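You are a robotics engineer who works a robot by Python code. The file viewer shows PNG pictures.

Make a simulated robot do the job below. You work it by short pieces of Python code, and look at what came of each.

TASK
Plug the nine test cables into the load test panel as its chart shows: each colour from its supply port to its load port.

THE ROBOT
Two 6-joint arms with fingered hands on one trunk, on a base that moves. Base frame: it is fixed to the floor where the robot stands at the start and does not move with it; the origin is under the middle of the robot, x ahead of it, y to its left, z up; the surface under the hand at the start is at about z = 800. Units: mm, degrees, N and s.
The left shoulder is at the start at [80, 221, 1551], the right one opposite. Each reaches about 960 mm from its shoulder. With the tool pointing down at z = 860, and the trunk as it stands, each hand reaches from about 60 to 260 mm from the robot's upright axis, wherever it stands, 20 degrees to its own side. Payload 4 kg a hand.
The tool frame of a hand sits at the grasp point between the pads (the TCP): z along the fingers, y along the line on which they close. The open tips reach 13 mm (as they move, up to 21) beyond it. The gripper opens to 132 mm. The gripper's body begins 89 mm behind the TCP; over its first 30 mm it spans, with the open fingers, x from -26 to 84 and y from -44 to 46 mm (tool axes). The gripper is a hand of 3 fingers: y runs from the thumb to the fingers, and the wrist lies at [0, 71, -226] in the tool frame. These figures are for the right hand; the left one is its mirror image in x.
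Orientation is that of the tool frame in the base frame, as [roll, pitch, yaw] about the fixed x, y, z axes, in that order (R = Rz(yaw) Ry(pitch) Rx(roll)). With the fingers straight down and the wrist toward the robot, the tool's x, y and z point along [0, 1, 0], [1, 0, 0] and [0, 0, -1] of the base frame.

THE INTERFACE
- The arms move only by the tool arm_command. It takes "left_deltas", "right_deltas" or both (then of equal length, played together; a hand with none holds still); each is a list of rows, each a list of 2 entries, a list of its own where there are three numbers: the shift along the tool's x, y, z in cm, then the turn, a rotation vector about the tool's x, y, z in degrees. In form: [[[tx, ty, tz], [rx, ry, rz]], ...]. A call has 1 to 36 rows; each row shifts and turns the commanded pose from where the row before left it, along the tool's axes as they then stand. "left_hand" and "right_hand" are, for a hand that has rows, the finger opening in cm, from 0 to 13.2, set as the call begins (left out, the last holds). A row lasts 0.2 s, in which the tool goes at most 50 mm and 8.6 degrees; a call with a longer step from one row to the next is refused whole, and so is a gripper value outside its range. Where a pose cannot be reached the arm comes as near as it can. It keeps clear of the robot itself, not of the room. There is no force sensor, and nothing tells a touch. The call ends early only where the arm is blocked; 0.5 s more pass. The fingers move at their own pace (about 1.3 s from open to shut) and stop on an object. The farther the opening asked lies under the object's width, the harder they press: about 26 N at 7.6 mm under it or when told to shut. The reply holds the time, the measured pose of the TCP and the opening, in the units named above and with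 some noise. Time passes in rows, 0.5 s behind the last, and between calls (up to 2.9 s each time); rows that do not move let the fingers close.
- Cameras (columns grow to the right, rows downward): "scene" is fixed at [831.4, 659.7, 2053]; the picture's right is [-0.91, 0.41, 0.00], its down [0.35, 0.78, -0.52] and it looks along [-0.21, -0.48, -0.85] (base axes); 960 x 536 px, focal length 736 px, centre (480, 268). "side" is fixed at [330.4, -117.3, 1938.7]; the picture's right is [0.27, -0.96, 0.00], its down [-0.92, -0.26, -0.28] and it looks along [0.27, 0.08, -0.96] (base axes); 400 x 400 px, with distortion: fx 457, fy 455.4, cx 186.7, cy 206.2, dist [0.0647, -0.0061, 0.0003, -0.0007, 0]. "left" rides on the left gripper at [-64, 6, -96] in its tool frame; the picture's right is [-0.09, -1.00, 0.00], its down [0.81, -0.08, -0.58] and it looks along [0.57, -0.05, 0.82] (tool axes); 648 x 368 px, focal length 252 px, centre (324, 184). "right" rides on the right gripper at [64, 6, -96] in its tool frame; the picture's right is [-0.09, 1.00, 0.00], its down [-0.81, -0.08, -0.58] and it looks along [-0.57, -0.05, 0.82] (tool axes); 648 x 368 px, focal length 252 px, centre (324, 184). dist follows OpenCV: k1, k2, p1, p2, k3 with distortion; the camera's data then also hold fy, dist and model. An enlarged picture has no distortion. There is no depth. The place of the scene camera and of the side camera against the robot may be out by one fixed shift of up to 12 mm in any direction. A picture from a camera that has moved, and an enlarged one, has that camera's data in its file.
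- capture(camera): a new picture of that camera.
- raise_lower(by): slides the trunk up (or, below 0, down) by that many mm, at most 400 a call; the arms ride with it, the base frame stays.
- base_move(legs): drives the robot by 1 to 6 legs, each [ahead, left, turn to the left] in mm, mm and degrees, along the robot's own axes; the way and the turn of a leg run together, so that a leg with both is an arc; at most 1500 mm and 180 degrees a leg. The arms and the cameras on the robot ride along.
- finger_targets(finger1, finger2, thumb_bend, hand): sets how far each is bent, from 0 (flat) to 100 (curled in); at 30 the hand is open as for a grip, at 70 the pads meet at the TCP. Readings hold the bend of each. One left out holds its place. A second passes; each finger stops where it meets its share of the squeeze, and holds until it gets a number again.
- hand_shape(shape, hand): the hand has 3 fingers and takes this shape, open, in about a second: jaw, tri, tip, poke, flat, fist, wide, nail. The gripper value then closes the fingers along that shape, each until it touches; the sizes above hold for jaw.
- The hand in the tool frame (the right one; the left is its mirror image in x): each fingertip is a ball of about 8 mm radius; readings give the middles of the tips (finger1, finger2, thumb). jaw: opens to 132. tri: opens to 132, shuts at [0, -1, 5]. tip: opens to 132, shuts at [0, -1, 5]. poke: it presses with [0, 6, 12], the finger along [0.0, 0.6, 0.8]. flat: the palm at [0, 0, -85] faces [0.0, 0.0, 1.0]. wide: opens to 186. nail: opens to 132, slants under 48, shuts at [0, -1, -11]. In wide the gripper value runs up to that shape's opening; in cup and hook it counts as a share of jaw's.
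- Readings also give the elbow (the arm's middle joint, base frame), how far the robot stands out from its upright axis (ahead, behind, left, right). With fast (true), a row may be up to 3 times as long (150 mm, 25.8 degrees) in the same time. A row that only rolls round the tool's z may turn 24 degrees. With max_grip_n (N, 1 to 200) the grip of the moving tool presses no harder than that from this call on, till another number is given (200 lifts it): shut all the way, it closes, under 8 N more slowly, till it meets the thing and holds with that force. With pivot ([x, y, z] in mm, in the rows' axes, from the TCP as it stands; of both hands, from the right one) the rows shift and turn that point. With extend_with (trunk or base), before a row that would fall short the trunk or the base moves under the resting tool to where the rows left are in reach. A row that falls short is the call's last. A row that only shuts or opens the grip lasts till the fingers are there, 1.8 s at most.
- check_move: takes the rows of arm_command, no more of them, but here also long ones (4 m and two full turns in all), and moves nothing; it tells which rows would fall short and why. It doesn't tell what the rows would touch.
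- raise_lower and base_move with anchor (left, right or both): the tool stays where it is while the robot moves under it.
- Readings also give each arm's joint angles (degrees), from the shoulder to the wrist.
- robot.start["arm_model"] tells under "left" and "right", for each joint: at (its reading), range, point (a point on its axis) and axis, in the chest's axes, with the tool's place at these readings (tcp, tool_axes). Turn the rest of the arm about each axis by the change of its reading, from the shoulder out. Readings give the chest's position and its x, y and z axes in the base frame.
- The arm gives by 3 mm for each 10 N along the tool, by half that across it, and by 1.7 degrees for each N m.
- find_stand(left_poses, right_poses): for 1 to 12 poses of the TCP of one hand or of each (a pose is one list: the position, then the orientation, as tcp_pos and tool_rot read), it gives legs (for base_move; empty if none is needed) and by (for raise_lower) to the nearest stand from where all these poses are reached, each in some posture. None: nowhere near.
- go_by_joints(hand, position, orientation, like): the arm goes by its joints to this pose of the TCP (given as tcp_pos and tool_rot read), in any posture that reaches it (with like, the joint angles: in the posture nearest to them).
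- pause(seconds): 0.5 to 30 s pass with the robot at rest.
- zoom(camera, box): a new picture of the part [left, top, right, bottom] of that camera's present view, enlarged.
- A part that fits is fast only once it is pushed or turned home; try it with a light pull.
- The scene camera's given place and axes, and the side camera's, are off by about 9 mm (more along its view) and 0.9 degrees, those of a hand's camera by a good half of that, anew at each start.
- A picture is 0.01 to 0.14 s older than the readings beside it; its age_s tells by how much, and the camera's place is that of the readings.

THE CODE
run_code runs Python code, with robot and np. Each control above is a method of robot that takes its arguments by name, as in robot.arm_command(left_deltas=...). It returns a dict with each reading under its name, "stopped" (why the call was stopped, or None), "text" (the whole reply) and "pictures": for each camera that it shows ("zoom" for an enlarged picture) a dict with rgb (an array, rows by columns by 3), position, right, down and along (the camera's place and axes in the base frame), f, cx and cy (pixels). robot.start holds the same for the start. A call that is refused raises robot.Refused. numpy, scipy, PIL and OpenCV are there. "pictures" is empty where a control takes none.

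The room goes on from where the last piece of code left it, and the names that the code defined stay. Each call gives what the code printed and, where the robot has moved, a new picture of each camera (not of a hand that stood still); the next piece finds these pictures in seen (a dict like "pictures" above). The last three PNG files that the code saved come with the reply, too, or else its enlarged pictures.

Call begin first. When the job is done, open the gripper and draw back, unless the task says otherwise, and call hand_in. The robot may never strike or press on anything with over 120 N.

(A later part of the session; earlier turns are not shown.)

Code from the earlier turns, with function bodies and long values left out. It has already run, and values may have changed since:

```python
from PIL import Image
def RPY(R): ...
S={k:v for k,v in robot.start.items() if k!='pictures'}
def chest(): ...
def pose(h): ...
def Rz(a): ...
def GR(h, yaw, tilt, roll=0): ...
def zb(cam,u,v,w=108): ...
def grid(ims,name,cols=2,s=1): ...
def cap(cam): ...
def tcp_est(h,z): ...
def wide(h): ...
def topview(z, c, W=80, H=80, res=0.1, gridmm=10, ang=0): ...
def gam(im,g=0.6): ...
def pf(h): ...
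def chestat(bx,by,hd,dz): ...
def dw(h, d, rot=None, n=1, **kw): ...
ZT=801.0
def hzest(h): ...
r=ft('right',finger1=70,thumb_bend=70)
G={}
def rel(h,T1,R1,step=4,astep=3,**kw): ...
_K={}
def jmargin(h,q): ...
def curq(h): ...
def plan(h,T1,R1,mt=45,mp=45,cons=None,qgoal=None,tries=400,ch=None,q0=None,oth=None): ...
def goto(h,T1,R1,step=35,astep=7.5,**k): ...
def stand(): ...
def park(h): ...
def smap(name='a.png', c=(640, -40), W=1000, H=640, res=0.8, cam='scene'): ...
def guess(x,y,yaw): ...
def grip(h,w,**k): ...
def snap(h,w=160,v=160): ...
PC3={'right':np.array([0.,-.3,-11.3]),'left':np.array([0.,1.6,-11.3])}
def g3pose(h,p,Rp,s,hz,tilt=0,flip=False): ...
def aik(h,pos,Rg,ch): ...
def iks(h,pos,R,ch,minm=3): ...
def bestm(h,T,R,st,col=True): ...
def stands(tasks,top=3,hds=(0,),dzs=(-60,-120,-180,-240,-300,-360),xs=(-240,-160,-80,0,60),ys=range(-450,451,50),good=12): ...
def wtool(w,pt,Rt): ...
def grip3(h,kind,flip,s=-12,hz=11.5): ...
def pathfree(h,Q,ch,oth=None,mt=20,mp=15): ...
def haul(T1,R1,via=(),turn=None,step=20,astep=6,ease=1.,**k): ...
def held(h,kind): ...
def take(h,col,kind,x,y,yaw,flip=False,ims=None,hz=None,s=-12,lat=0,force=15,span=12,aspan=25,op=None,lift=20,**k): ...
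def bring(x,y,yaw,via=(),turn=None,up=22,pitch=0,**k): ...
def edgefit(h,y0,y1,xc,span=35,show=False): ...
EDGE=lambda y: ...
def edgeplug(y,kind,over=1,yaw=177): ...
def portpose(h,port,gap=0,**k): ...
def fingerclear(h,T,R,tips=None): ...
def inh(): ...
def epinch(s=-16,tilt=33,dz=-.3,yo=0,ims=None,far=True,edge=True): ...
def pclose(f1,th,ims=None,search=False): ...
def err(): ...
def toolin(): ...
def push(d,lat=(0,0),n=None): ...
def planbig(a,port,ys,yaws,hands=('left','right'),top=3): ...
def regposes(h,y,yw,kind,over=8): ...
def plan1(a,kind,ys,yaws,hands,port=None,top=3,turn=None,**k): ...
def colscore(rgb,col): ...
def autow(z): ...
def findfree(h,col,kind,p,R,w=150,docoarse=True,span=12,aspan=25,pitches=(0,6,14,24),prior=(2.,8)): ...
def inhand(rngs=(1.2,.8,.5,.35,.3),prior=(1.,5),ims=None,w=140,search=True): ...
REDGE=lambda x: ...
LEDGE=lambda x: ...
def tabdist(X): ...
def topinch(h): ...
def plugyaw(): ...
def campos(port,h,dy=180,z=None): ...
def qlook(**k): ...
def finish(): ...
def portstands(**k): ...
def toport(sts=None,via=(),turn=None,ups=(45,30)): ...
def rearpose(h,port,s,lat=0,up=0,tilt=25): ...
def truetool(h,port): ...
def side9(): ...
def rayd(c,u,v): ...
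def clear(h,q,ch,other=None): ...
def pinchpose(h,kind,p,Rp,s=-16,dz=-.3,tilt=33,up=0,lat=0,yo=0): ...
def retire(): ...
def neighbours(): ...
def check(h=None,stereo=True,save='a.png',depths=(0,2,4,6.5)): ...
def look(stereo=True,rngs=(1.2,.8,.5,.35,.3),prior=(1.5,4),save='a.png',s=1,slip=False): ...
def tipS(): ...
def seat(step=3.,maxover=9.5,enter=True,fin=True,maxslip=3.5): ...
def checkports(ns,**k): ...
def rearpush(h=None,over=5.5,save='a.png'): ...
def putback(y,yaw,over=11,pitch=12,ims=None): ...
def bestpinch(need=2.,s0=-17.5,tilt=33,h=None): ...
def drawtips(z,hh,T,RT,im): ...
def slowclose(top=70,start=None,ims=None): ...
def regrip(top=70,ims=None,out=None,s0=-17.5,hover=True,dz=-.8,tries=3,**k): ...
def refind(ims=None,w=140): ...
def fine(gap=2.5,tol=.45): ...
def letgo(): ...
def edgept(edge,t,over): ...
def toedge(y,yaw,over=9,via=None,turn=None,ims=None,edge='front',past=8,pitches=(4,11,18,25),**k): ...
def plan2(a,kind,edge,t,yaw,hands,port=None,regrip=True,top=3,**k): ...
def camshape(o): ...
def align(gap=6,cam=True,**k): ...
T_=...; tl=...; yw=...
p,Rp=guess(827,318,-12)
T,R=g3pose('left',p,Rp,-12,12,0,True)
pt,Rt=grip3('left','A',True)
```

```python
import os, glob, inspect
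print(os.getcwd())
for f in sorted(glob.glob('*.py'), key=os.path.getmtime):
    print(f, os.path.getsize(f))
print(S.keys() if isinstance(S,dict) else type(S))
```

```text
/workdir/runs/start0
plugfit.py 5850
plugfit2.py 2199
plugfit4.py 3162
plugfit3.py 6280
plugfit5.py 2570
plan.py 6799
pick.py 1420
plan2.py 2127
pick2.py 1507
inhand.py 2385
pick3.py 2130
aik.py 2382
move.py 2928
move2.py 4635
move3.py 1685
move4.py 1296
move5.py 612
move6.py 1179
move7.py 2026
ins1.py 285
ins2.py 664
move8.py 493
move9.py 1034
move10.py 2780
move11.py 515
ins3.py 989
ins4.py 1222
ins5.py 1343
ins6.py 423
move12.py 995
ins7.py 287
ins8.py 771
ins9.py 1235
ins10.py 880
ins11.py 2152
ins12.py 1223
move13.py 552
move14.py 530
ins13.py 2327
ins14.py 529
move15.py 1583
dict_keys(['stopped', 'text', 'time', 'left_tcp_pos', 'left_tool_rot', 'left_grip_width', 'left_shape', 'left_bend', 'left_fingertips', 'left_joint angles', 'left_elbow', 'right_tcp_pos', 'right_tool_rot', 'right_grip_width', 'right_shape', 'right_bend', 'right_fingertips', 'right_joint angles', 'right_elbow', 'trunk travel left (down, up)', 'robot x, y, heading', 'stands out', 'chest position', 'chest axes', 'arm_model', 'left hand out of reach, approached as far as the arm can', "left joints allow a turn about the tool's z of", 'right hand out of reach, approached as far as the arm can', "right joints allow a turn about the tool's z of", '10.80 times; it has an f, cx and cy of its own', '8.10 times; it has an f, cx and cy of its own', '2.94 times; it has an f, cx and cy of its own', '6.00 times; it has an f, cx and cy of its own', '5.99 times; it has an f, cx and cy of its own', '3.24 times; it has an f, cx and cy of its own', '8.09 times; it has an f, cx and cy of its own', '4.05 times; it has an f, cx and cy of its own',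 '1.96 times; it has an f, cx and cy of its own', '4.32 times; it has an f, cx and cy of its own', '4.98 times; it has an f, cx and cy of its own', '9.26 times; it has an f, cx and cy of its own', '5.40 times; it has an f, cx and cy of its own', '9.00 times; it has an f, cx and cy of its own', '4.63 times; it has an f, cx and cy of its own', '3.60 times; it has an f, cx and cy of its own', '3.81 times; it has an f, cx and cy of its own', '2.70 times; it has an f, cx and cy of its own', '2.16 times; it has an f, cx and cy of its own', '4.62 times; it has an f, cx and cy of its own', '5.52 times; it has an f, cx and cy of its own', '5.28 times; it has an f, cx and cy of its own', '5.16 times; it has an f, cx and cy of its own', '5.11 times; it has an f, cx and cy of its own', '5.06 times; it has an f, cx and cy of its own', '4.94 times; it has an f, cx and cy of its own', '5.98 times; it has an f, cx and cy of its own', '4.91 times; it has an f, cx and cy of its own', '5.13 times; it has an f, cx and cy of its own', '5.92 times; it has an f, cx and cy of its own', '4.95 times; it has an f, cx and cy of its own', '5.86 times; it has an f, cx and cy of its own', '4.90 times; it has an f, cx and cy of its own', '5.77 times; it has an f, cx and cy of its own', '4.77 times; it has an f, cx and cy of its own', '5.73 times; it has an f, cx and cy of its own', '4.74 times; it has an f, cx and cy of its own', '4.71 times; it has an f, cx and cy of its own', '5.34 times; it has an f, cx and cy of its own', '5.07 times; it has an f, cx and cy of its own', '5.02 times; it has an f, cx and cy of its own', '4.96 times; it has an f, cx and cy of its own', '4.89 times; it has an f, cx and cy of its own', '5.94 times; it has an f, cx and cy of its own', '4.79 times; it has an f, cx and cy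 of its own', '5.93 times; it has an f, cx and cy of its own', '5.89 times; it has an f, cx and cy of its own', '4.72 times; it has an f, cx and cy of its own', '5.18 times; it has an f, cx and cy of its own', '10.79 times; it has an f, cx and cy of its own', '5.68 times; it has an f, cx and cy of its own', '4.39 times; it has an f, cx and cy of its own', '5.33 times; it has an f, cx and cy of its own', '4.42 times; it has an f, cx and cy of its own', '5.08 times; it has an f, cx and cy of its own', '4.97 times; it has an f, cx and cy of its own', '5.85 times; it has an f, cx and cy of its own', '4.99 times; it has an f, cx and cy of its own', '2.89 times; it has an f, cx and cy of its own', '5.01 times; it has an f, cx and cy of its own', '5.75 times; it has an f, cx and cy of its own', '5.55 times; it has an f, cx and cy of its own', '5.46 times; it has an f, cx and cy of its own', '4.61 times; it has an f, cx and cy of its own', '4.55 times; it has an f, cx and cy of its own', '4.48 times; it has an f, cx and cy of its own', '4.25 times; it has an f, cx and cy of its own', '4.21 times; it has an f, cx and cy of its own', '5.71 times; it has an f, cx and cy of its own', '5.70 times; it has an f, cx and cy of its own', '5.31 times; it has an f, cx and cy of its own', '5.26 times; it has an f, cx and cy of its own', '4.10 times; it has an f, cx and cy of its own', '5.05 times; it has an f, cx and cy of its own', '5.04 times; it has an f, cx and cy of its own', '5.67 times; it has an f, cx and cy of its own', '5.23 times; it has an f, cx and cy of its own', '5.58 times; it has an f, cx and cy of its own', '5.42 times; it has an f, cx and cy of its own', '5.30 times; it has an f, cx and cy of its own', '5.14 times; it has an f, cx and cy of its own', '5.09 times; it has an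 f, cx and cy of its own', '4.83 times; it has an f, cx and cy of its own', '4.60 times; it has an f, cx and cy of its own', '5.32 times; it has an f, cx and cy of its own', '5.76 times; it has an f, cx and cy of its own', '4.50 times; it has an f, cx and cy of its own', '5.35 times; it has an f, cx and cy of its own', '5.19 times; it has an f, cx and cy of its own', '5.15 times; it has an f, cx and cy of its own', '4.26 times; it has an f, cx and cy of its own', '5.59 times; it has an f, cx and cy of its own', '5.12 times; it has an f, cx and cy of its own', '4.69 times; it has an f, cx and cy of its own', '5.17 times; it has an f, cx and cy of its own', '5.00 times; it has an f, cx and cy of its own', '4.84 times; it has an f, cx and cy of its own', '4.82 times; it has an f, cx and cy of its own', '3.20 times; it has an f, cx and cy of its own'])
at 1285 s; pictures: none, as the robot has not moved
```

View /workdir/runs/start0/plan.py

```text
     1	
     2	IDX=[0,1,3,4,5,6]
     3	_K={}
     4	for _h in('left','right'):
     5	    m=AM[_h];ax=[np.array(a)/max(1e-9,np.linalg.norm(a)) for a in m['axis']]
     6	    U,_,Vt=np.linalg.svd(np.array(m['tool_axes']).T)
     7	    _K[_h]=(ax,[np.array([[0,-a[2],a[1]],[a[2],0,-a[0]],[-a[1],a[0],0]]) for a in ax],np.array(m['point']),np.array(m['at']),np.array(m['tcp']),U@Vt,np.array(m['range']))
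     8	def fkf(h,q,ch):
     9	    ax,Ks,pt,at,tcp,TA,rg=_K[h];R=ch[1].copy();t=ch[0].copy();P=[];A=[]
    10	    for i in IDX:
    11	        P.append(R@pt[i]+t);A.append(R@ax[i]);th=np.radians(q[i]-at[i]);K=Ks[i]
    12	        Ri=np.eye(3)+np.sin(th)*K+(1-np.cos(th))*K@K;t=R@(pt[i]-Ri@pt[i])+t;R=R@Ri
    13	    return R@tcp+t,R@TA,np.array(P),np.array(A)
    14	def ikf(h,pos,Rg,q0,ch,it=40):
    15	    q=np.array(q0,float);rg=_K[h][6]
    16	    for k in range(it):
    17	        T,R,P,A=fkf(h,q,ch);e=np.r_[pos-T,200*cv2.Rodrigues(Rg@R.T)[0].ravel()];n=np.linalg.norm(e)
    18	        if n<.05:break
    19	        J=np.vstack([np.cross(A,T-P).T,200*A.T]);d=np.degrees(J.T@np.linalg.solve(J@J.T+np.eye(6)*(20+n),e))
    20	        d*=min(1,25/np.abs(d).max());q[IDX]=np.clip(q[IDX]+d,rg[IDX,0],rg[IDX,1])
    21	    return q,n
    22	def jmargin(h,q):
    23	    rg=_K[h][6][IDX];x=q[IDX];return min((x-rg[:,0]).min(),(rg[:,1]-x).min(),(q[3]-25),abs(q[5])-20)
    24	SEEDS=[[0,20,0,80,r,-75,w] for r,w in((-40,-60),(0,-150),(40,120),(0,20),(60,160),(-70,-20))]
    25	def iks(h,pos,R,ch,minm=3):
    26	    out=[]
    27	    for s in SEEDS:
    28	        q,e=ikf(h,np.array(pos,float),R,s,ch)
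    29	        if e<.5 and jmargin(h,q)>minm and not any(np.abs(q-o).max()<3 for o in out): out.append(q)
    30	    return out
    31	HS=np.array([[12,22,5,9],[12,35,-11,11],[12,48,-43,12],[12,38,-70,11],[12,30,-94,14],[-12,24,-43,12],[-12,0,-35,10],[-12,-22,-44,9],[-12,30,-70,11],[-12,30,-94,14],[0,-22,4,9.5],[0,-35,-12,10],[0,-53,-45,13],[0,-42,-68,12],[0,-30,-88,15],[0,-18,-118,28],[0,20,-118,28],[0,15,-155,42],[0,45,-192,45],[68,6,-105,20],[45,6,-125,18]],float)
    32	def spheres(h,q,ch):
    33	    T,R,P,A=fkf(h,q,ch);L=HS[:,:3]*([1,1,1] if h=='right' else [-1,1,1])
    34	    arm=[(P[4],68)]+[(P[2]+(P[4]-P[2])*t,56) for t in(.25,.5,.75)]+[(P[2],72)]+[(P[1]+(P[2]-P[1])*t,62) for t in(.4,.7)]
    35	    return np.r_[L@R.T+T,[a for a,_ in arm]],np.r_[HS[:,3],[r for _,r in arm]],T,R
    36	def boxd(X,lo,hi): return np.linalg.norm(np.maximum(np.maximum(np.array(lo)-X,X-np.array(hi)),0),axis=1)
    37	def clear(h,q,ch,other=None):
    38	    X,r,T,R=spheres(h,q,ch);Xp=(X-PAN['o'])@PAN['R']
    39	    tab=(boxd(X,[285,-550,700],[990,485,ZT])-r).min()
    40	    pan=(np.minimum(boxd(Xp,[0,-256,-45],[140,286,126]),boxd(Xp,[45,-225,126],[160,255,520]))-r).min()
    41	    oth=999 if other is None else (np.linalg.norm(X[:,None]-other[0][None],axis=2)-r[:,None]-other[1][None]).min()
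    42	    Xc=(X[:22]-ch[0])@ch[1];body=(boxd(Xc,[-250,-170,-1500],[130,170,150])-r[:22]).min()
    43	    return tab,pan,min(oth,body),T,R
    44	def curq(h): return np.array(S[h+'_joint angles'],float)
    45	def others(h,ch=None):
    46	    o=OTHER[h];X,r,_,_=spheres(o,curq(o),ch or chest());r=r.copy();r[:15]+=max(0,S[o+'_grip_width']-40)/2+6;return X,r
    47	def cart_q(h,q,T1,R1,ch,step=25,astep=6):
    48	    T0,R0,_,_=fkf(h,q,ch);rv=Rot.from_matrix(R0.T@R1).as_rotvec();n=int(max(1,np.ceil(np.linalg.norm(T1-T0)/step),np.ceil(np.degrees(np.linalg.norm(rv))/astep)));Q=[q]
    49	    for i in range(1,n+1):
    50	        q,e=ikf(h,T0+(T1-T0)*i/n,R0@Rot.from_rotvec(rv*i/n).as_matrix(),q,ch)
    51	        if e>.5 or np.abs(q-Q[-1]).max()>25: return None
    52	        Q.append(q)
    53	    return Q
    54	def lin_q(a,b):
    55	    n=int(max(1,np.ceil(np.abs(b-a).max()/4)));return [a+(b-a)*i/n for i in range(n+1)]
    56	def plan(h,T1,R1,mt=45,mp=45,cons=None,qgoal=None,tries=400,ch=None,q0=None,oth=None):
    57	    ch=ch or chest();q0=curq(h) if q0 is None else q0;oth=oth or others(h,ch);T1=np.array(T1,float)
    58	    goals=[qgoal] if qgoal is not None else sorted(iks(h,T1,R1,ch,1.5),key=lambda q:np.abs(q-q0).max())
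    59	    if not goals: print('no IK');return None
    60	    c0=clear(h,q0,ch,oth);c1=clear(h,goals[0],ch,oth);j0=min(1.5,jmargin(h,q0))-.01
    61	    if min(c1[:3])<0: print('goal in collision',c1[:3])
    62	    def ok(q):
    63	        c=clear(h,q,ch,oth);near=[cc for cc in(c0,c1) if np.linalg.norm(c[3]-cc[3])<90]
    64	        return c[0]>min([mt]+[cc[0]-3 for cc in near]) and c[1]>min([mp]+[cc[1]-3 for cc in near]) and c[2]>min([30]+[cc[2]-3 for cc in near]) and jmargin(h,q)>j0 and (cons is None or near or cons(c[3],c[4]))
    65	    good=lambda Q:Q is not None and all(ok(q) for q in Q[::-1])
    66	    Q=cart_q(h,q0,T1,R1,ch)
    67	    if good(Q) and (qgoal is None or np.abs(Q[-1]-qgoal).max()<3): return Q
    68	    rs=np.random.default_rng(0);best=None
    69	    def cost(Q):
    70	        L=[fkf(h,q,ch)[0] for q in Q[::3]+[Q[-1]]];return np.linalg.norm(np.diff(L,axis=0),axis=1).sum()+np.abs(np.diff(Q,axis=0)).max(1).sum()
    71	    for g in goals:
    72	        Q=lin_q(q0,g)
    73	        if good(Q): return Q
    74	    found=0
    75	    for k in range(tries):
    76	        g=goals[k%len(goals)];nv=1+k%2;vias=[]
    77	        for j in range(nv):
    78	            v=q0+(g-q0)*(j+1)/(nv+1)+rs.normal(size=7)*np.array([10,12,0,15,20,15,15])*(.5+k/tries)
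    79	            vias.append(v)
    80	        if not all(ok(v) for v in vias): continue
    81	        pts=[q0]+vias+[g];Q=[q0]
    82	        for a,b in zip(pts,pts[1:]): Q+=lin_q(a,b)[1:]
    83	        c=cost(Q)
    84	        if (best is None or c<best[0]) and good(Q):
    85	            best=(c,Q);found+=1
    86	            if found>=5:break
    87	    if best is None: print('no path');return None
    88	    return best[1]
    89	def runq(h,Q,step=35,astep=7.5):
    90	    ch=chest();F=[]
    91	    for a,b in zip(Q,Q[1:]): F+=[a+(b-a)*t for t in(0,.25,.5,.75)]
    92	    F=[fkf(h,q,ch)[:2] for q in F+[Q[-1]]];L=[F[0]]
    93	    for i in range(1,len(F)):
    94	        if i==len(F)-1 or np.linalg.norm(F[i+1][0]-L[-1][0])>step or np.degrees(Rot.from_matrix(L[-1][1].T@F[i+1][1]).magnitude())>astep: L.append(F[i])
    95	    rows=rows_of(L)
    96	    for i in range(0,len(rows),36):
    97	        r=upd(robot.arm_command(**{h+'_deltas':rows[i:i+36]}))
    98	        if r['stopped'] or shortfall(r): print('!!',r['stopped'],shortfall(r));return False
    99	    return True
   100	def goto(h,T1,R1,step=35,astep=7.5,**k):
   101	    Q=plan(h,T1,R1,**k)
   102	    if Q is None: raise RuntimeError('no plan')
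   103	    if not runq(h,Q,step,astep): raise RuntimeError('move fell short')
   104	    T,R=pose(h)
   105	    if np.linalg.norm(T-T1)>2.5 or np.degrees(Rot.from_matrix(R.T@R1).magnitude())>.7: mv(h,T1,R1,quiet=True)
   106	def stand():
   107	    x,y,hd=S['robot x, y, heading'];return np.array([x,y,hd,S['chest position'][2]-1551.5])
   108	def drive(x,y,hd,dz):
   109	    s=stand()
   110	    if dz-s[3]>8: upd(robot.raise_lower(by=float(dz-s[3]),anchor='both'))
   111	    if max(abs(x-s[0]),abs(y-s[1]))>8 or abs(hd-s[2])>1:
   112	        d=Rz(-s[2])@[x-s[0],y-s[1],0];legs=[]
   113	        if np.linalg.norm(d)>8: legs.append([float(d[0]),float(d[1]),0])
   114	        if abs(hd-s[2])>1: legs.append([0,0,float(hd-s[2])])
   115	        r=upd(robot.base_move(legs=legs))
   116	        if r['stopped']: print('!!',r['text'])
   117	    if dz-s[3]<-8: upd(robot.raise_lower(by=float(dz-s[3]),anchor='both'))
   118	    print(' stand',stand())
   119	
```

View /workdir/runs/start0/move2.py

```text
     1	
     2	def pos_path(h,q0,q1,ch,pt,via=(),dq5=0,ease=1.):
     3	    def X(q): T,R,P,A=fkf(h,q,ch);return T+R@pt,P,A
     4	    V=np.array([X(q0)[0],*via,X(q1)[0]],float);cum=np.r_[0,np.cumsum(np.linalg.norm(np.diff(V,axis=0),axis=1)+1e-6)]
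     5	    n=int(max(2,np.abs(q1-q0).max()/4,cum[-1]/15));Q=[q0];q=q0.copy()
     6	    for i in range(1,n+1):
     7	        t=i/n;q=q.copy();q[4:]=(q0+(q1-q0)*t**ease)[4:];q[5]+=dq5*np.sin(np.pi*t);g=np.array([np.interp(t*cum[-1],cum,V[:,k]) for k in range(3)])
     8	        for k in range(12):
     9	            x,P,A=X(q);e=g-x
    10	            if np.linalg.norm(e)<.1:break
    11	            J=np.cross(A[:3],x-P[:3]).T;d=np.degrees(J.T@np.linalg.solve(J@J.T+100*np.eye(3),e));q[[0,1,3]]+=d*min(1,10/np.abs(d).max())
    12	        else: return None
    13	        Q.append(q)
    14	    return Q
    15	def level_path(h,q0,q1,ch,pt,Rt,via=(),turn=None,ease=1.,jm=4):
    16	    # plug point follows the polyline, heading goes evenly, the plug stays as level as the joints allow
    17	    def X(q): T,R,P,A=fkf(h,q,ch);return T+R@pt,R@Rt,P,A
    18	    a,Ra,_,_=X(q0);b,Rb,_,_=X(q1);ea,eb=np.array(RPY(Ra)),np.array(RPY(Rb));d=(eb-ea+180)%360-180
    19	    if turn is not None: d[2]+=360*round((turn-d[2])/360)
    20	    V=np.array([a,*via,b],float);cum=np.r_[0,np.cumsum(np.linalg.norm(np.diff(V,axis=0),axis=1)+1e-6)]
    21	    n=int(max(2,np.abs(d).max()/4,cum[-1]/15));Q=[q0];q=q0.copy();rg=_K[h][6];tl=0
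    22	    lo=np.minimum(rg[:,0]+jm,np.minimum(q0,q1))[IDX];hi=np.maximum(rg[:,1]-jm,np.maximum(q0,q1))[IDX];lo[2]=min(27,q0[3],q1[3]);hi[4]=max(-22,q0[5],q1[5])
    23	    for i in range(1,n+1):
    24	        t=i/n;q=q.copy();g=np.array([np.interp(t*cum[-1],cum,V[:,k]) for k in range(3)]);Rg=RM(ea+d*t**ease)
    25	        for k in range(30):
    26	            x,Rp,P,A=X(q);e=np.r_[g-x,40*cv2.Rodrigues(Rg@Rp.T)[0].ravel()];J=np.vstack([np.cross(A,x-P).T,40*A.T]);free=np.ones(6,bool)
    27	            for _ in range(3):
    28	                Jf=J*free;s=np.degrees(np.linalg.solve(Jf.T@Jf+np.eye(6)*10,Jf.T@e));bad=free&(((q[IDX]<=lo+1e-6)&(s<0))|((q[IDX]>=hi-1e-6)&(s>0)))
    29	                if not bad.any():break
    30	                free&=~bad
    31	            q[IDX]=np.clip(q[IDX]+s*min(1,10/max(1e-9,np.abs(s).max())),lo,hi)
    32	            if np.abs(s).max()<.03:break
    33	        err=np.degrees(np.linalg.norm(e[3:])/40);tl=max(tl,err)
    34	        if np.linalg.norm(e[:3])>3 or err>40 or np.abs(q-Q[-1]).max()>25: return None,99
    35	        Q.append(q)
    36	    if np.abs(Q[-1]-q1).max()>3: return None,99
    37	    Q[-1]=q1;return Q,tl
    38	def pathfree(h,Q,ch,oth=None,mt=20,mp=15):
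    39	    c0=clear(h,Q[0],ch,oth);c1=clear(h,Q[-1],ch,oth);lim=[min(m,c0[i]-4,c1[i]-4) for i,m in enumerate((mt,mp,20))]
    40	    return min(c0[1:3]+c1[1:3])>0 and all(all(np.array(clear(h,q,ch,oth)[:3])>lim) for q in Q)
    41	def options(a,b,kind,via=(),top=4,hands=('left','right'),flips=(False,True),dzs=(0,-60,-120,-180,-240),xs=(-160,-80,0,60),ys=range(-450,451,50),good=12,extra=None,up=25):
    42	    s0=stand();out=[];H=ZT+DIM[kind]['H']/2
    43	    C=[tuple(np.round(s0))]+[(x,y,0,dz) for dz in dzs for x in xs for y in ys if not(x>0 and abs(y+10)>140)]
    44	    for i,st in enumerate(C):
    45	        ch=chestat(*st)
    46	        for h in hands:
    47	            for fl in flips:
    48	                pt,Rt=grip3(h,kind,fl);m=99;qs=[]
    49	                for w,z in((a,0),(b,0),(a,45),(b,up)):
    50	                    s=aik(h,*wtool((w[0],w[1],H+z,w[2]),pt,Rt),ch);m=min(m,jmargin(h,s[0])) if s else -9
    51	                    if m<3:break
    52	                    qs.append(s[0])
    53	                if m<3 or abs((qs[1][6]-qs[0][6])*(1 if h=='left' else -1)-(b[2]-a[2]))>170: continue
    54	                if extra: m=min([m]+[bestm(h,T,R,st,False) for T,R in extra(h)])
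    55	                if m>3: out.append((min(m,good)+3*(i==0)-np.abs(np.array(st)-s0).sum()/100-2*fl,h,fl,st,m,qs))
    56	    res=[];tried={}
    57	    for sc,h,fl,st,m,qs in sorted(out,key=lambda o:-o[0]):
    58	        tried[h,fl]=tried.get((h,fl),0)+1
    59	        if sum(r[0]==h and r[1]==fl for r in res)>=2 or tried[h,fl]>12: continue
    60	        ch=chestat(*st);Q,tl=level_path(h,qs[2],qs[3],ch,*grip3(h,kind,fl),via,b[2]-a[2])
    61	        if Q is not None and pathfree(h,Q,ch) and min(clear(h,qs[0],ch)[1:3])>2: res.append((h,fl,tuple(int(v) for v in st),round(m),round(tl)))
    62	        if len(res)>=top:break
    63	    return res
    64	def haul(T1,R1,via=(),turn=None,step=20,astep=6,ease=1.,**k):
    65	    h=G['h'];ch=chest();g=iks(h,T1,R1,ch,1)
    66	    if not g: raise RuntimeError('no IK')
    67	    Q,tl=level_path(h,curq(h),g[0],ch,G['pt'],G['Rt'],via,turn,ease)
    68	    if Q is None or not pathfree(h,Q,ch,others(h,ch),**k): raise RuntimeError('no path')
    69	    if not runq(h,Q,step,astep): raise RuntimeError('move fell short')
    70	    T,R=pose(h)
    71	    if np.linalg.norm(T-T1)>2.5 or np.degrees(Rot.from_matrix(R.T@R1).magnitude())>.7: mv(h,T1,R1,quiet=True)
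    72	
```

View /workdir/runs/start0/move.py

```text
     1	
     2	def nominal3(s,hz):
     3	    h=G['h'];p0=np.array([0,0,ZT+DIM[G['kind']]['H']/2]);T,R=g3pose(h,p0,np.eye(3),s,hz,0,G['flip'])
     4	    G['pt'],G['Rt']=R.T@(p0-T),R.T
     5	def wpath(W,ds=20,da=6):
     6	    W=np.array(W,float);out=[W[0]]
     7	    for a,b in zip(W,W[1:]):
     8	        n=int(max(1,np.ceil(np.linalg.norm(b[:3]-a[:3])/ds),np.ceil(np.abs(b[3:]-a[3:]).max()/da)));out+=[a+(b-a)*i/n for i in range(1,n+1)]
     9	    return out
    10	def wtool(w,pt,Rt):
    11	    R=Rz(w[3])@Ry(w[4] if len(w)>4 else 0)@Rt.T;return np.array(w[:3])-R@pt,R
    12	def wcheck(h,W,pt,Rt,ch,col=False,ds=40,da=15):
    13	    q0=None;m=99
    14	    for w in wpath(W,ds,da):
    15	        s=aik(h,*wtool(w,pt,Rt),ch)
    16	        if not s: return -99
    17	        q=s[0];m=min(m,jmargin(h,q))
    18	        if q0 is not None and np.abs(q-q0).max()>90: return -50
    19	        if m<0: return m
    20	        if col and min(clear(h,q,ch)[1:3])<3: return -10
    21	        q0=q
    22	    return m
    23	def grip3(h,kind,flip,s=-12,hz=11.5):
    24	    p0=np.array([0,0,ZT+DIM[kind]['H']/2]);T,R=g3pose(h,p0,np.eye(3),s,hz,0,flip);return R.T@(p0-T),R.T
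    25	def options(W,kind,top=4,hands=('left','right'),flips=(False,True),dzs=(-60,-150,-240),xs=(-160,-80,0,60),ys=range(-450,451,50),good=12,extra=None):
    26	    s0=stand();out=[]
    27	    C=[tuple(np.round(s0))]+[(x,y,0,dz) for dz in dzs for x in xs for y in ys if not(x>0 and abs(y+10)>140)]
    28	    for i,st in enumerate(C):
    29	        ch=chestat(*st)
    30	        for h in hands:
    31	            for fl in flips:
    32	                pt,Rt=grip3(h,kind,fl);m=wcheck(h,W,pt,Rt,ch,ds=200,da=45)
    33	                if m>3 and extra: m=min([m]+[bestm(h,T,R,st,False) for T,R in extra(h)])
    34	                if m>3: out.append((min(m,good)+3*(i==0)-np.abs(np.array(st)-s0).sum()/100-2*fl,h,fl,st,m))
    35	    res=[]
    36	    for sc,h,fl,st,m in sorted(out,key=lambda o:-o[0]):
    37	        if sum(r[0]==h and r[1]==fl for r in res)>=2: continue
    38	        if wcheck(h,W,*grip3(h,kind,fl),chestat(*st),True)>3: res.append((h,fl,tuple(int(v) for v in st),round(m)))
    39	        if len(res)>=top:break
    40	    return res
    41	def follow(W,ds=18,da=6):
    42	    h=G['h'];T,R=pose(h);p=T+R@G['pt'];Rp=R@G['Rt'];y0=np.degrees(np.arctan2(Rp[1,0],Rp[0,0]));y0+=360*round((W[0][3]-y0)/360)
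    43	    W=[list(w)+[0]*(5-len(w)) for w in W];W=[[*p,y0,RPY(Rp)[1]]]+W
    44	    m=wcheck(h,W,G['pt'],G['Rt'],chest(),True)
    45	    if m<.5: raise RuntimeError('path not free %.0f'%m)
    46	    L=[(T,R)]+[wtool(w,G['pt'],G['Rt']) for w in wpath(W,ds,da)[1:]];L2=[L[0]]
    47	    rows=[]
    48	    for a,b in zip(L,L[1:]): rows+=list(rows_between(*a,*b,step=30,astep=8))
    49	    for i in range(0,len(rows),36):
    50	        r=upd(robot.arm_command(**{h+'_deltas':rows[i:i+36]}))
    51	        if r['stopped'] or shortfall(r): raise RuntimeError(str((r['stopped'],shortfall(r))))
    52	def setdown(gap=.8,up=30):
    53	    h=G['h'];T,R=pose(h);z=(T+R@(G['pt']+G['Rt']@[-12,0,0]))[2]-ZT-DIM[G['kind']]['H']/2
    54	    dw(h,[0,0,gap-z],n=int(max(2,np.ceil(abs(z)/6))));T,R=pose(h);G['p'],G['R']=T+R@G['pt'],R@G['Rt']
    55	    grip(h,OPEN3[G['kind']]+2,max_grip_n=200);dw(h,[0,0,up],n=3)
    56	
```

```python
park('left')
print(stand(), pose('left')[0], pose('right')[0])
r=smap()
print(type(r))
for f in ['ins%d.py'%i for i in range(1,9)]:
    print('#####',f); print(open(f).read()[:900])
```

```text
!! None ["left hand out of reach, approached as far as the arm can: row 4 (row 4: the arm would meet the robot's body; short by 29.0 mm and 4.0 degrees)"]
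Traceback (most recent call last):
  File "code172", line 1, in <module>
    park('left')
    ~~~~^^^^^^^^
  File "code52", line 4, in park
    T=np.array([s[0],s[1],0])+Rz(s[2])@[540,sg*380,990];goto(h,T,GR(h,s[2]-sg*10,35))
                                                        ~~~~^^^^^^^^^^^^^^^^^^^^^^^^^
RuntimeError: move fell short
at 1286 s; pictures: scene, left, side
```

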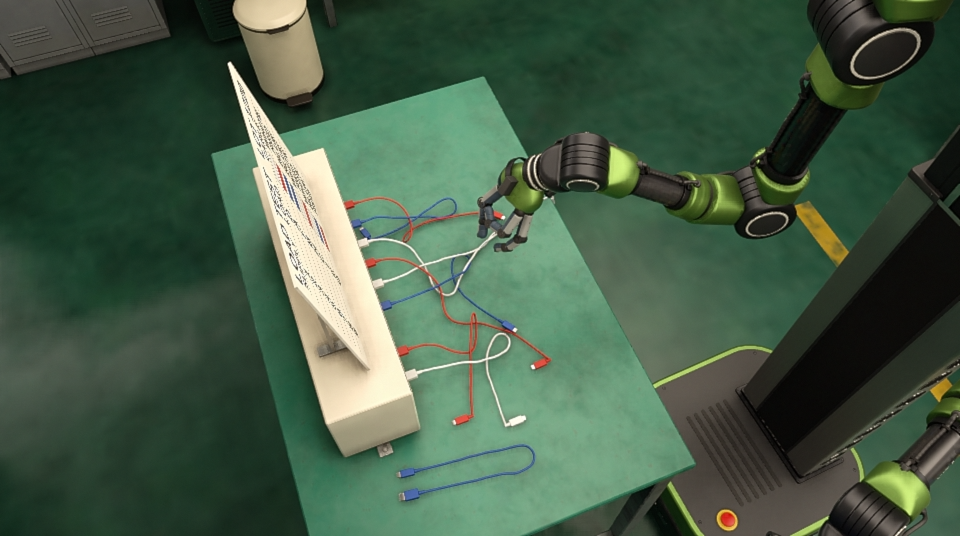

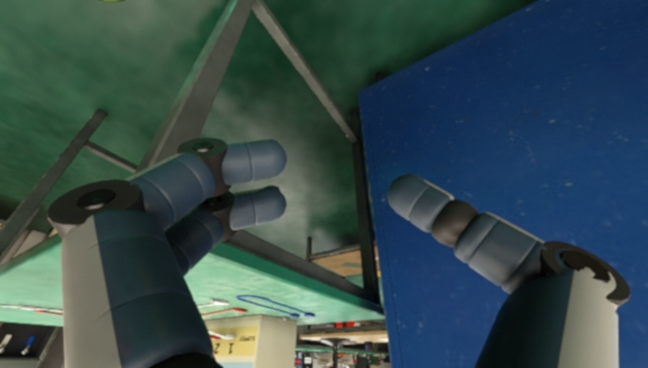

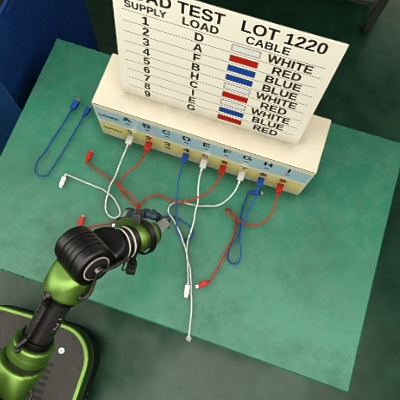

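```python
print(stand(), pose('left')[0], RPY(pose('left')[1]), curq('left'), S['left_elbow'])
print(_K['left'][6].tolist())
print(clear('left',curq('left'),chest())[:3])
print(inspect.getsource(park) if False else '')
s=stand();T=np.array([s[0],s[1],0])+Rz(s[2])@[540,380,990];R=GR('left',s[2]-10,35)
print(iks('left',T,R,chest()))
Q=plan('left',T,R)
for q in Q[::4]:
    c=clear('left',q,chest());print(np.round(q),np.round(c[:3]),np.round(c[3]))
```

```text
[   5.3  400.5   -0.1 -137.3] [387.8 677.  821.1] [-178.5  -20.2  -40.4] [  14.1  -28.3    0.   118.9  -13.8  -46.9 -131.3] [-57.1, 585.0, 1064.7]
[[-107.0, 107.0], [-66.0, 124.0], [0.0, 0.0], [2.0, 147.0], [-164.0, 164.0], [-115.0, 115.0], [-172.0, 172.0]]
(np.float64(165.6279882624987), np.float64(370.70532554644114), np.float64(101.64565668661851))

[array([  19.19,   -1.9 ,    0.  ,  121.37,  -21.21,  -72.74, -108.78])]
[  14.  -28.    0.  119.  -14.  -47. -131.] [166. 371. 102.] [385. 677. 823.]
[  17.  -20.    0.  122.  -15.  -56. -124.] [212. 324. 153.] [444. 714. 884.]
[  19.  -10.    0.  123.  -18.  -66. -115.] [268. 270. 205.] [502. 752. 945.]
at 1286 s; pictures: none, as the robot has not moved
```

```python
dw('left',[70,10,10],n=4)
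print(pose('left')[0],curq('left'))
park('left')
print(pose('left')[0],curq('left'))
r=smap()
```

```text
[459.5 687.3 832.3] [  12.7  -17.3    0.   113.3  -13.9  -52.5 -131.3]
[544.6 777.6 989.5] [  19.3   -3.     0.   122.8  -21.3  -72.5 -108.6]
at 1290 s; pictures: scene, left, side, a.png
```

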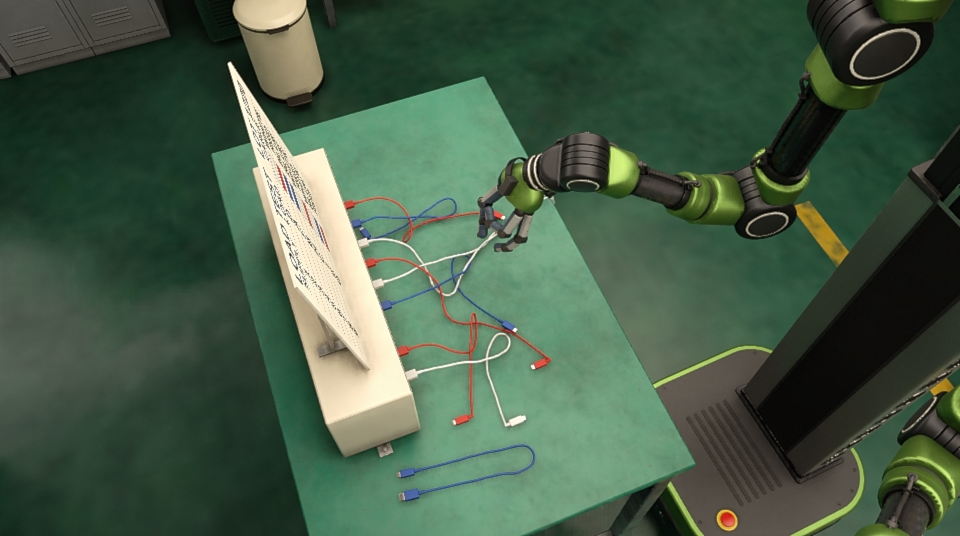

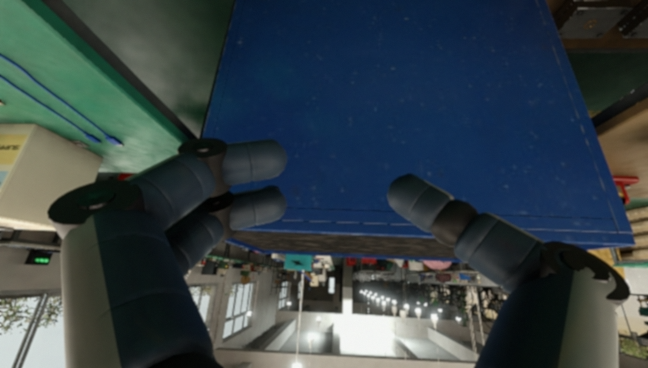

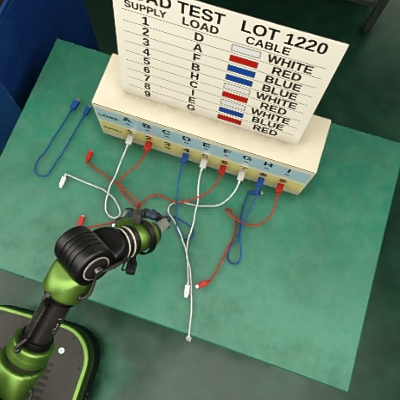

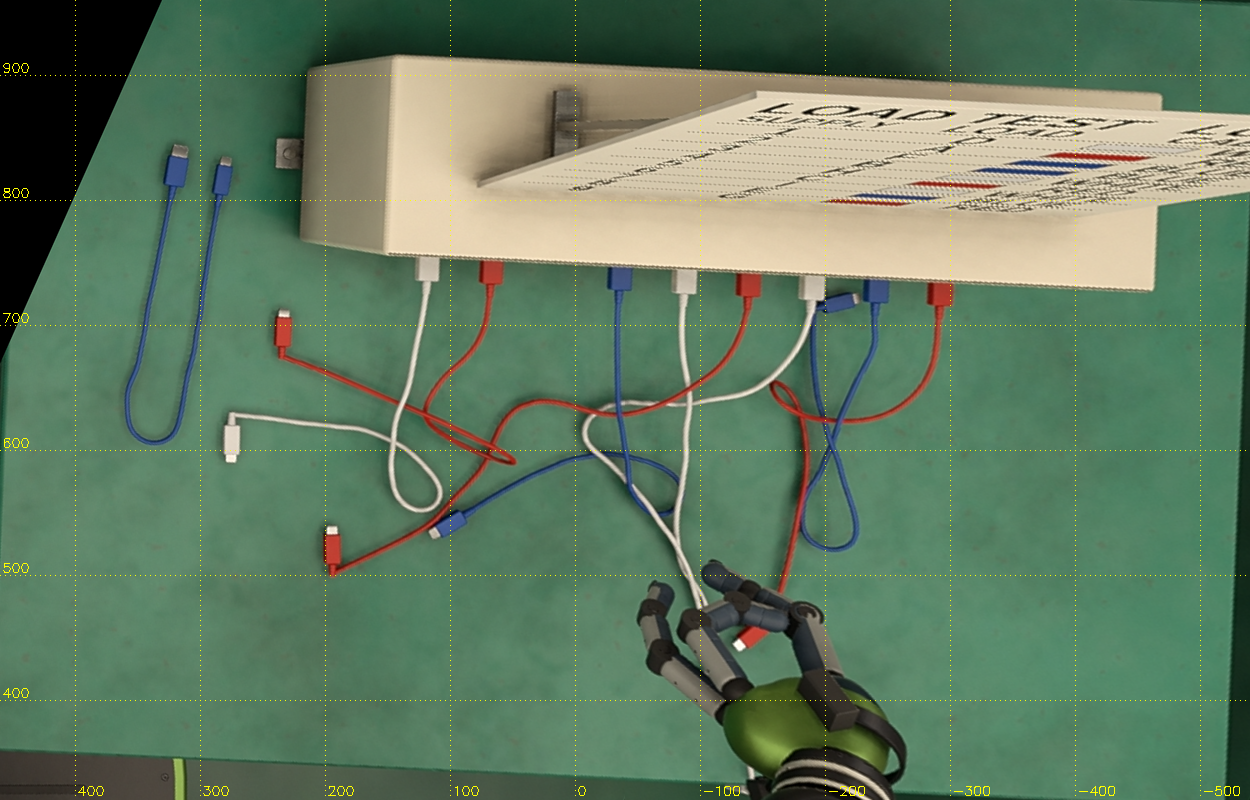

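```python
for hh in ('left','right'):
    for yw in (0,90,-90,180):
        R=GR(hh,yw,0);print(hh,yw,np.round(R[:,1],1),[round(bestm(hh,np.array([x,y,805.]),R,tuple(stand()))) for x,y in((606,337),(500,370),(410,380))])
```

```text
left 0 [ 0. -1.  0.] [-1, 4, -1]
left 90 [ 1. -0.  0.] [-1, -1, -1]
left -90 [-1. -0.  0.] [33, 34, 40]
left 180 [0. 1. 0.] [26, 38, 38]
right 0 [0. 1. 0.] [17, 5, -1]
right 90 [-1.  0.  0.] [16, 26, 35]
right -90 [1. 0. 0.] [-1, -1, -1]
right 180 [-0. -1.  0.] [33, 32, 34]
at 1290 s; pictures: none, as the robot has not moved
```

```python
import re
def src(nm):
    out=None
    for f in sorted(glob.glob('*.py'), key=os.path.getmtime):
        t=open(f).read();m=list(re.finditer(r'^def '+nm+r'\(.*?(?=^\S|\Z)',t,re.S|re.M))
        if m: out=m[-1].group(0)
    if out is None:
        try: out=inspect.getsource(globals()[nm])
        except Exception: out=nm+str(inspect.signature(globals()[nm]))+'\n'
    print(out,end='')
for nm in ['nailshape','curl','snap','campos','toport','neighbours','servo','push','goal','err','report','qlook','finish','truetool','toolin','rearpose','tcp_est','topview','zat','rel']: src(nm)
```

```text
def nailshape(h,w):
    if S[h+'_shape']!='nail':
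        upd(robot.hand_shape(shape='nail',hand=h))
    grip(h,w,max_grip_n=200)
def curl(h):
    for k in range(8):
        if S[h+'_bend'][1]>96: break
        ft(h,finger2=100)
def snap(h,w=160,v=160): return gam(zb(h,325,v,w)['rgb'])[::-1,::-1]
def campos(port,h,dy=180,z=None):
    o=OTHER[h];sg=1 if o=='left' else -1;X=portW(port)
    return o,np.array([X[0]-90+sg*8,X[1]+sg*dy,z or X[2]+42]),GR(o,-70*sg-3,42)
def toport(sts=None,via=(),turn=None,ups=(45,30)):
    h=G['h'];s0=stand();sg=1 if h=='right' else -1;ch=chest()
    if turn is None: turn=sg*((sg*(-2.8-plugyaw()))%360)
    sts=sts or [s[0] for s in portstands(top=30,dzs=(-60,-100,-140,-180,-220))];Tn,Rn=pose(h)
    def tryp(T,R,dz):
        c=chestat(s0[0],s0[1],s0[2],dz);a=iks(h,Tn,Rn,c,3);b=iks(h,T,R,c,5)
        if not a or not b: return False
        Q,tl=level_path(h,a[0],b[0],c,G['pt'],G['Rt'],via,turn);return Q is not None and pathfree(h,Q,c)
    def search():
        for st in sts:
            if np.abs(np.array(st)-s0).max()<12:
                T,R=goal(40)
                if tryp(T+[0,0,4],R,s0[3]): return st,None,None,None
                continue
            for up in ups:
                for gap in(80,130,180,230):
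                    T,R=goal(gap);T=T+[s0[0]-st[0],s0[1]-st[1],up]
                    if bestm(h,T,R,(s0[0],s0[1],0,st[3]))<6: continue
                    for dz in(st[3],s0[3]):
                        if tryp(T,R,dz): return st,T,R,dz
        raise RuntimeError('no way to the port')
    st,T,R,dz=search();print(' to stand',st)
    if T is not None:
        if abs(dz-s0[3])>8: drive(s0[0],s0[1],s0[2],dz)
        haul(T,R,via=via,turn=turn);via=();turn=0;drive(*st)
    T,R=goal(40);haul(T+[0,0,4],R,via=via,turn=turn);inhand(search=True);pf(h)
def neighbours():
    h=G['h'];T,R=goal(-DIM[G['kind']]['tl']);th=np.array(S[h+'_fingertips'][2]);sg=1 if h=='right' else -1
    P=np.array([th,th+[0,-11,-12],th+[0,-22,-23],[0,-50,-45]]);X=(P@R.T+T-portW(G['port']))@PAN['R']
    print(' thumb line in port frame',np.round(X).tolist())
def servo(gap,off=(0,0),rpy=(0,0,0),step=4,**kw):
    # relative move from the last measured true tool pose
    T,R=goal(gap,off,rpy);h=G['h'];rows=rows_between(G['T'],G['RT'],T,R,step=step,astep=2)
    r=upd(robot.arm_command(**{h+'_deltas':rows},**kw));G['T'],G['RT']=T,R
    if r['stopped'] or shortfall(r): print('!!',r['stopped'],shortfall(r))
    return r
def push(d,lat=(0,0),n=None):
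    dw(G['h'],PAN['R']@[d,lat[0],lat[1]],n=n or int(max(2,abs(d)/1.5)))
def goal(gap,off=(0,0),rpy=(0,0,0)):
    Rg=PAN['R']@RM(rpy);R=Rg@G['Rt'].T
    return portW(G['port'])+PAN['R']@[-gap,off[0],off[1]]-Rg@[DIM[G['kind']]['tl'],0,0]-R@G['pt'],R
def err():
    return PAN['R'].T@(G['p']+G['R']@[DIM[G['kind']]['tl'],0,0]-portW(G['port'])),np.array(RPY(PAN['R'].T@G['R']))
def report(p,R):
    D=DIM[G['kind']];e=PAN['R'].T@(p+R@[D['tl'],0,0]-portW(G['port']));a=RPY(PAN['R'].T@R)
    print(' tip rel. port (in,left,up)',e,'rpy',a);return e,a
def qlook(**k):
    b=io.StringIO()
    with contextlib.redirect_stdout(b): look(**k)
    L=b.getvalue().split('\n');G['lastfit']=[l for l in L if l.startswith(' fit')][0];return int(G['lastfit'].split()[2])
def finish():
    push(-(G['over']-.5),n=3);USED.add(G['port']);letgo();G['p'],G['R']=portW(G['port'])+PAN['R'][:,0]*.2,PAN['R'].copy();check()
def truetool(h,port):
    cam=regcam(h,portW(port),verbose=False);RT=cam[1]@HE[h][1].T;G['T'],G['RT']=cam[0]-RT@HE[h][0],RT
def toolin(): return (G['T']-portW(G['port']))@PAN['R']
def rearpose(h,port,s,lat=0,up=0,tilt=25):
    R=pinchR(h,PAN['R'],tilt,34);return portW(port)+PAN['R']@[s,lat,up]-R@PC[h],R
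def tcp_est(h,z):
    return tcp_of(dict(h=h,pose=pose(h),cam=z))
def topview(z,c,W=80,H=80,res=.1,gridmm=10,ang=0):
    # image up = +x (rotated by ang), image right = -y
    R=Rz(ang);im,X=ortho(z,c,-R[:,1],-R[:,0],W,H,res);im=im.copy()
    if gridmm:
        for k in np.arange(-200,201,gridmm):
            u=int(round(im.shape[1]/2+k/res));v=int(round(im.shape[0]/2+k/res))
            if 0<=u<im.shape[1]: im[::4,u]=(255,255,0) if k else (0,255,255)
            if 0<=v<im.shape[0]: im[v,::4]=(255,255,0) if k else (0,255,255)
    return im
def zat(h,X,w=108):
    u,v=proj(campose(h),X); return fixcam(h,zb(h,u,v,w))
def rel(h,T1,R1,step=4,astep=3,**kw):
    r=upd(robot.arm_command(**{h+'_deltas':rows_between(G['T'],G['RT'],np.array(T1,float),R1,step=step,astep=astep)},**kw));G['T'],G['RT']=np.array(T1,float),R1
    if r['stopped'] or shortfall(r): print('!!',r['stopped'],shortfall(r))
at 1290 s; pictures: none, as the robot has not moved
```

```python
h='left';R=GR(h,-90,0);T=np.array([606,337,ZT+45])-R@PC3[h]
goto(h,T,R);grip(h,22,max_grip_n=200)
print(pose(h)[0],hzest(h))
w=cap(h)
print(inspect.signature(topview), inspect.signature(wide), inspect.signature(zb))
```

```text
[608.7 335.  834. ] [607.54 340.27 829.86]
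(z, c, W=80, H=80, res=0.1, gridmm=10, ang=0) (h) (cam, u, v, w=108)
at 1295 s; pictures: scene, left, side
```

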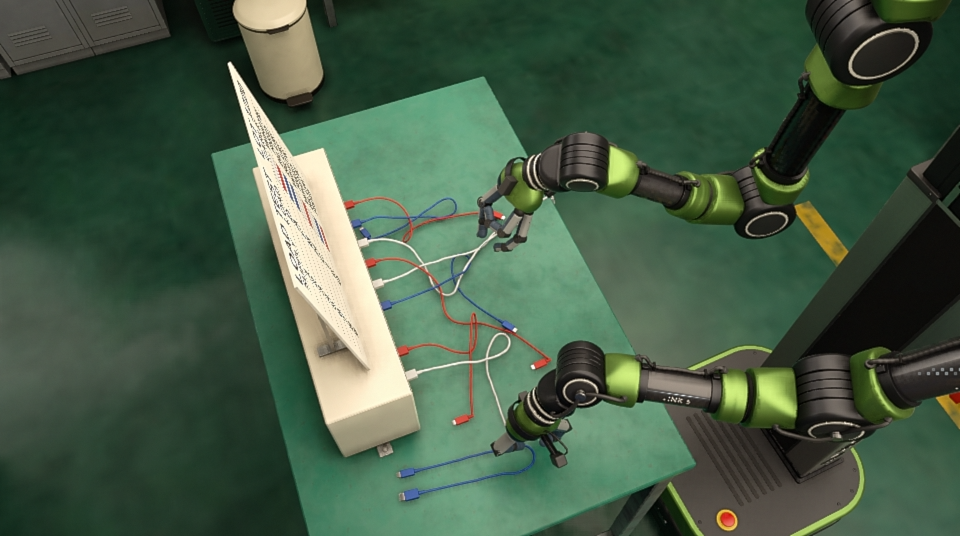

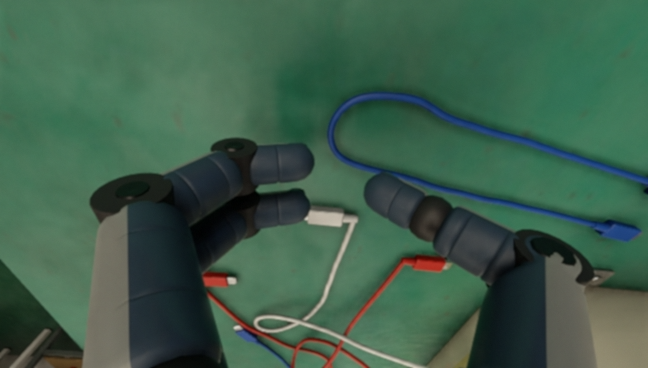

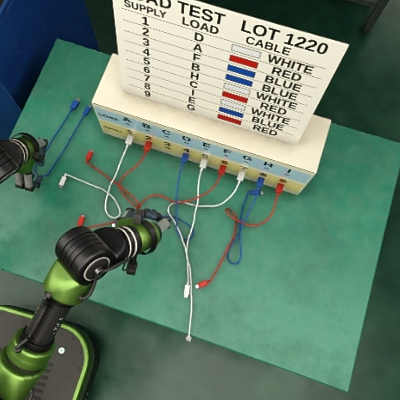

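```python
def bp(z,u,v,zz=ZT+2):
    d=np.array(z['along'])+np.array(z['right'])*(u-z['cx'])/z['f']+np.array(z['down'])*(v-z['cy'])/z['f'];o=np.array(z['position']);return o+d*(zz-o[2])/d[2]
w=cap(h);print(w.keys())
P=bp(w,331,130);print(P, bp(w,385,97), bp(w,385,172))
T,R=tcp_est(h,w);G['T'],G['RT']=T,R;G['h']=h
print(T+R@PC3[h])
Rg=GR(h,-90,0);rel(h,np.array([P[0],P[1],ZT+20])-Rg@PC3[h],Rg,step=8)
w=cap(h);T,R=tcp_est(h,w);print(T+R@PC3[h])
grid([snap(h,220,175),topview(w,[P[0],P[1],ZT+2],80,80,.2)],'a.png',2)
```

```text
dict_keys(['position', 'right', 'down', 'along', 'f', 'cx', 'cy', 'age_s', 'rgb'])
[610.89 343.42 803.  ] [635.85 363.56 803.  ] [646.27 319.86 803.  ]
[607.67 334.33 845.79]
[611.83 345.06 820.94]
Traceback (most recent call last):
  File "code178", line 9, in <module>
    grid([snap(h,220,175),topview(w,[P[0],P[1],ZT+2],80,80,.2)],'a.png',2)
    ~~~~^^^^^^^^^^^^^^^^^^^^^^^^^^^^^^^^^^^^^^^^^^^^^^^^^^^^^^^^^^^^^^^^^^
  File "code9", line 10, in grid
    a=np.vstack([np.hstack(ims[i:i+cols]) for i in range(0,len(ims),cols)])
                 ~~~~~~~~~^^^^^^^^^^^^^^^
ValueError: all the input array dimensions except for the concatenation axis must match exactly, but along dimension 0, the array at index 0 has size 368 and the array at index 1 has size 400
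at 1297 s; pictures: scene, left, side, 3722_zoom.png
```

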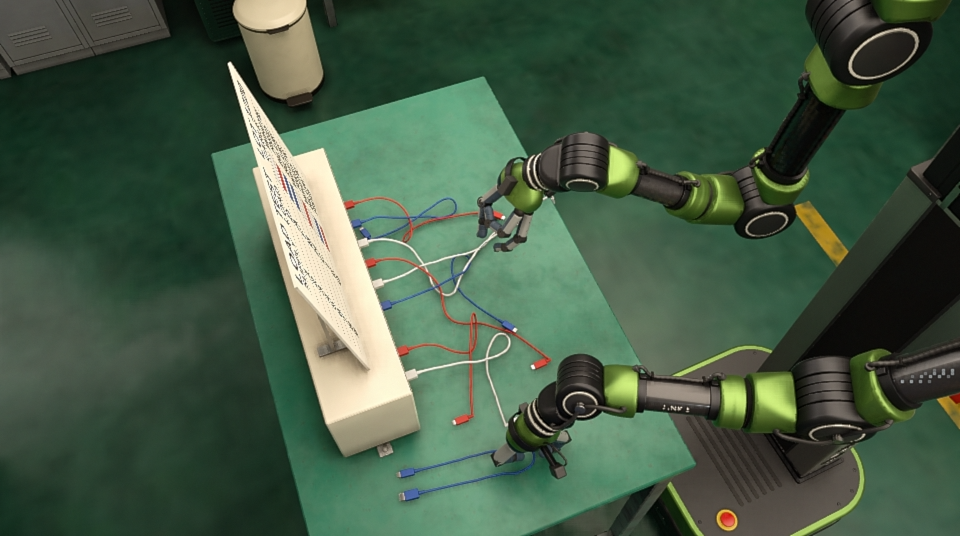

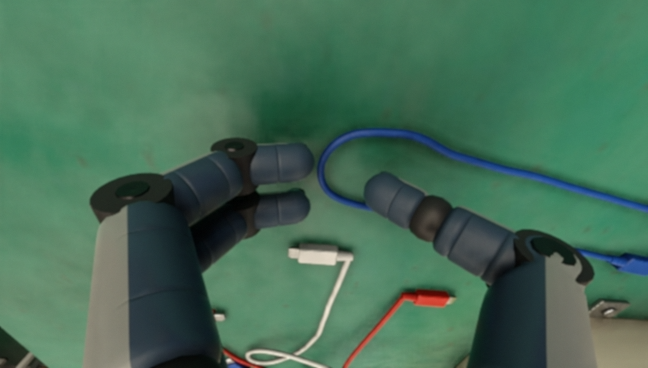

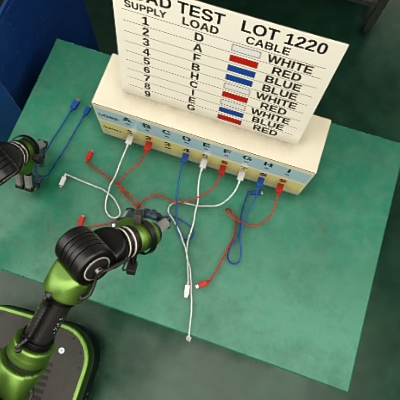

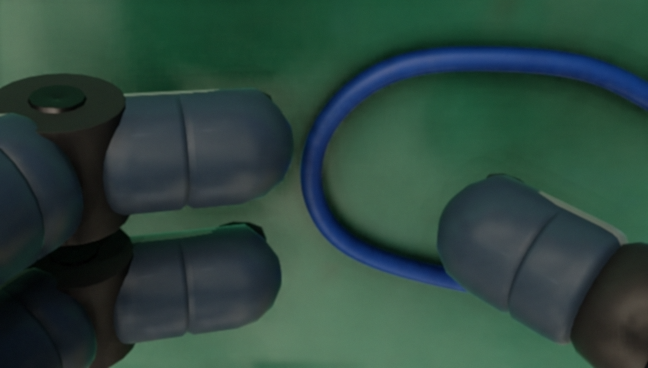

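```python
G['T'],G['RT']=T,R
rel(h,np.array([P[0]-1,P[1],ZT+11.6])-Rg@PC3[h],Rg,step=3)
T,R=tcp_est(h,cap(h));print(T+R@PC3[h])
ims=[snap(h,200,170)]
grip(h,0,max_grip_n=5);pf(h);ims.append(snap(h,200,170))
dw(h,[-6,0,3],n=3);pf(h);ims.append(snap(h,200,170))
dw(h,[-20,4,3],n=3);pf(h);ims.append(snap(h,200,170))
grid(ims,'a.png',2)
```

```text
[611.04 344.17 812.5 ]
[76.0, 76.0, 61.0] [[-11.4, 3.9, -11.7], [12.3, 4.4, -11.6], [-0.1, -5.2, -13.3]] 0.0 nail
[76.0, 76.0, 61.0] [[-11.4, 3.9, -11.7], [11.5, 5.4, -11.9], [-0.1, -5.2, -13.3]] 0.0 nail
[76.0, 76.0, 61.0] [[-11.4, 3.9, -11.7], [11.5, 5.4, -11.9], [-0.1, -5.2, -13.3]] 0.0 nail
at 1301 s; pictures: scene, left, side, a.png
```

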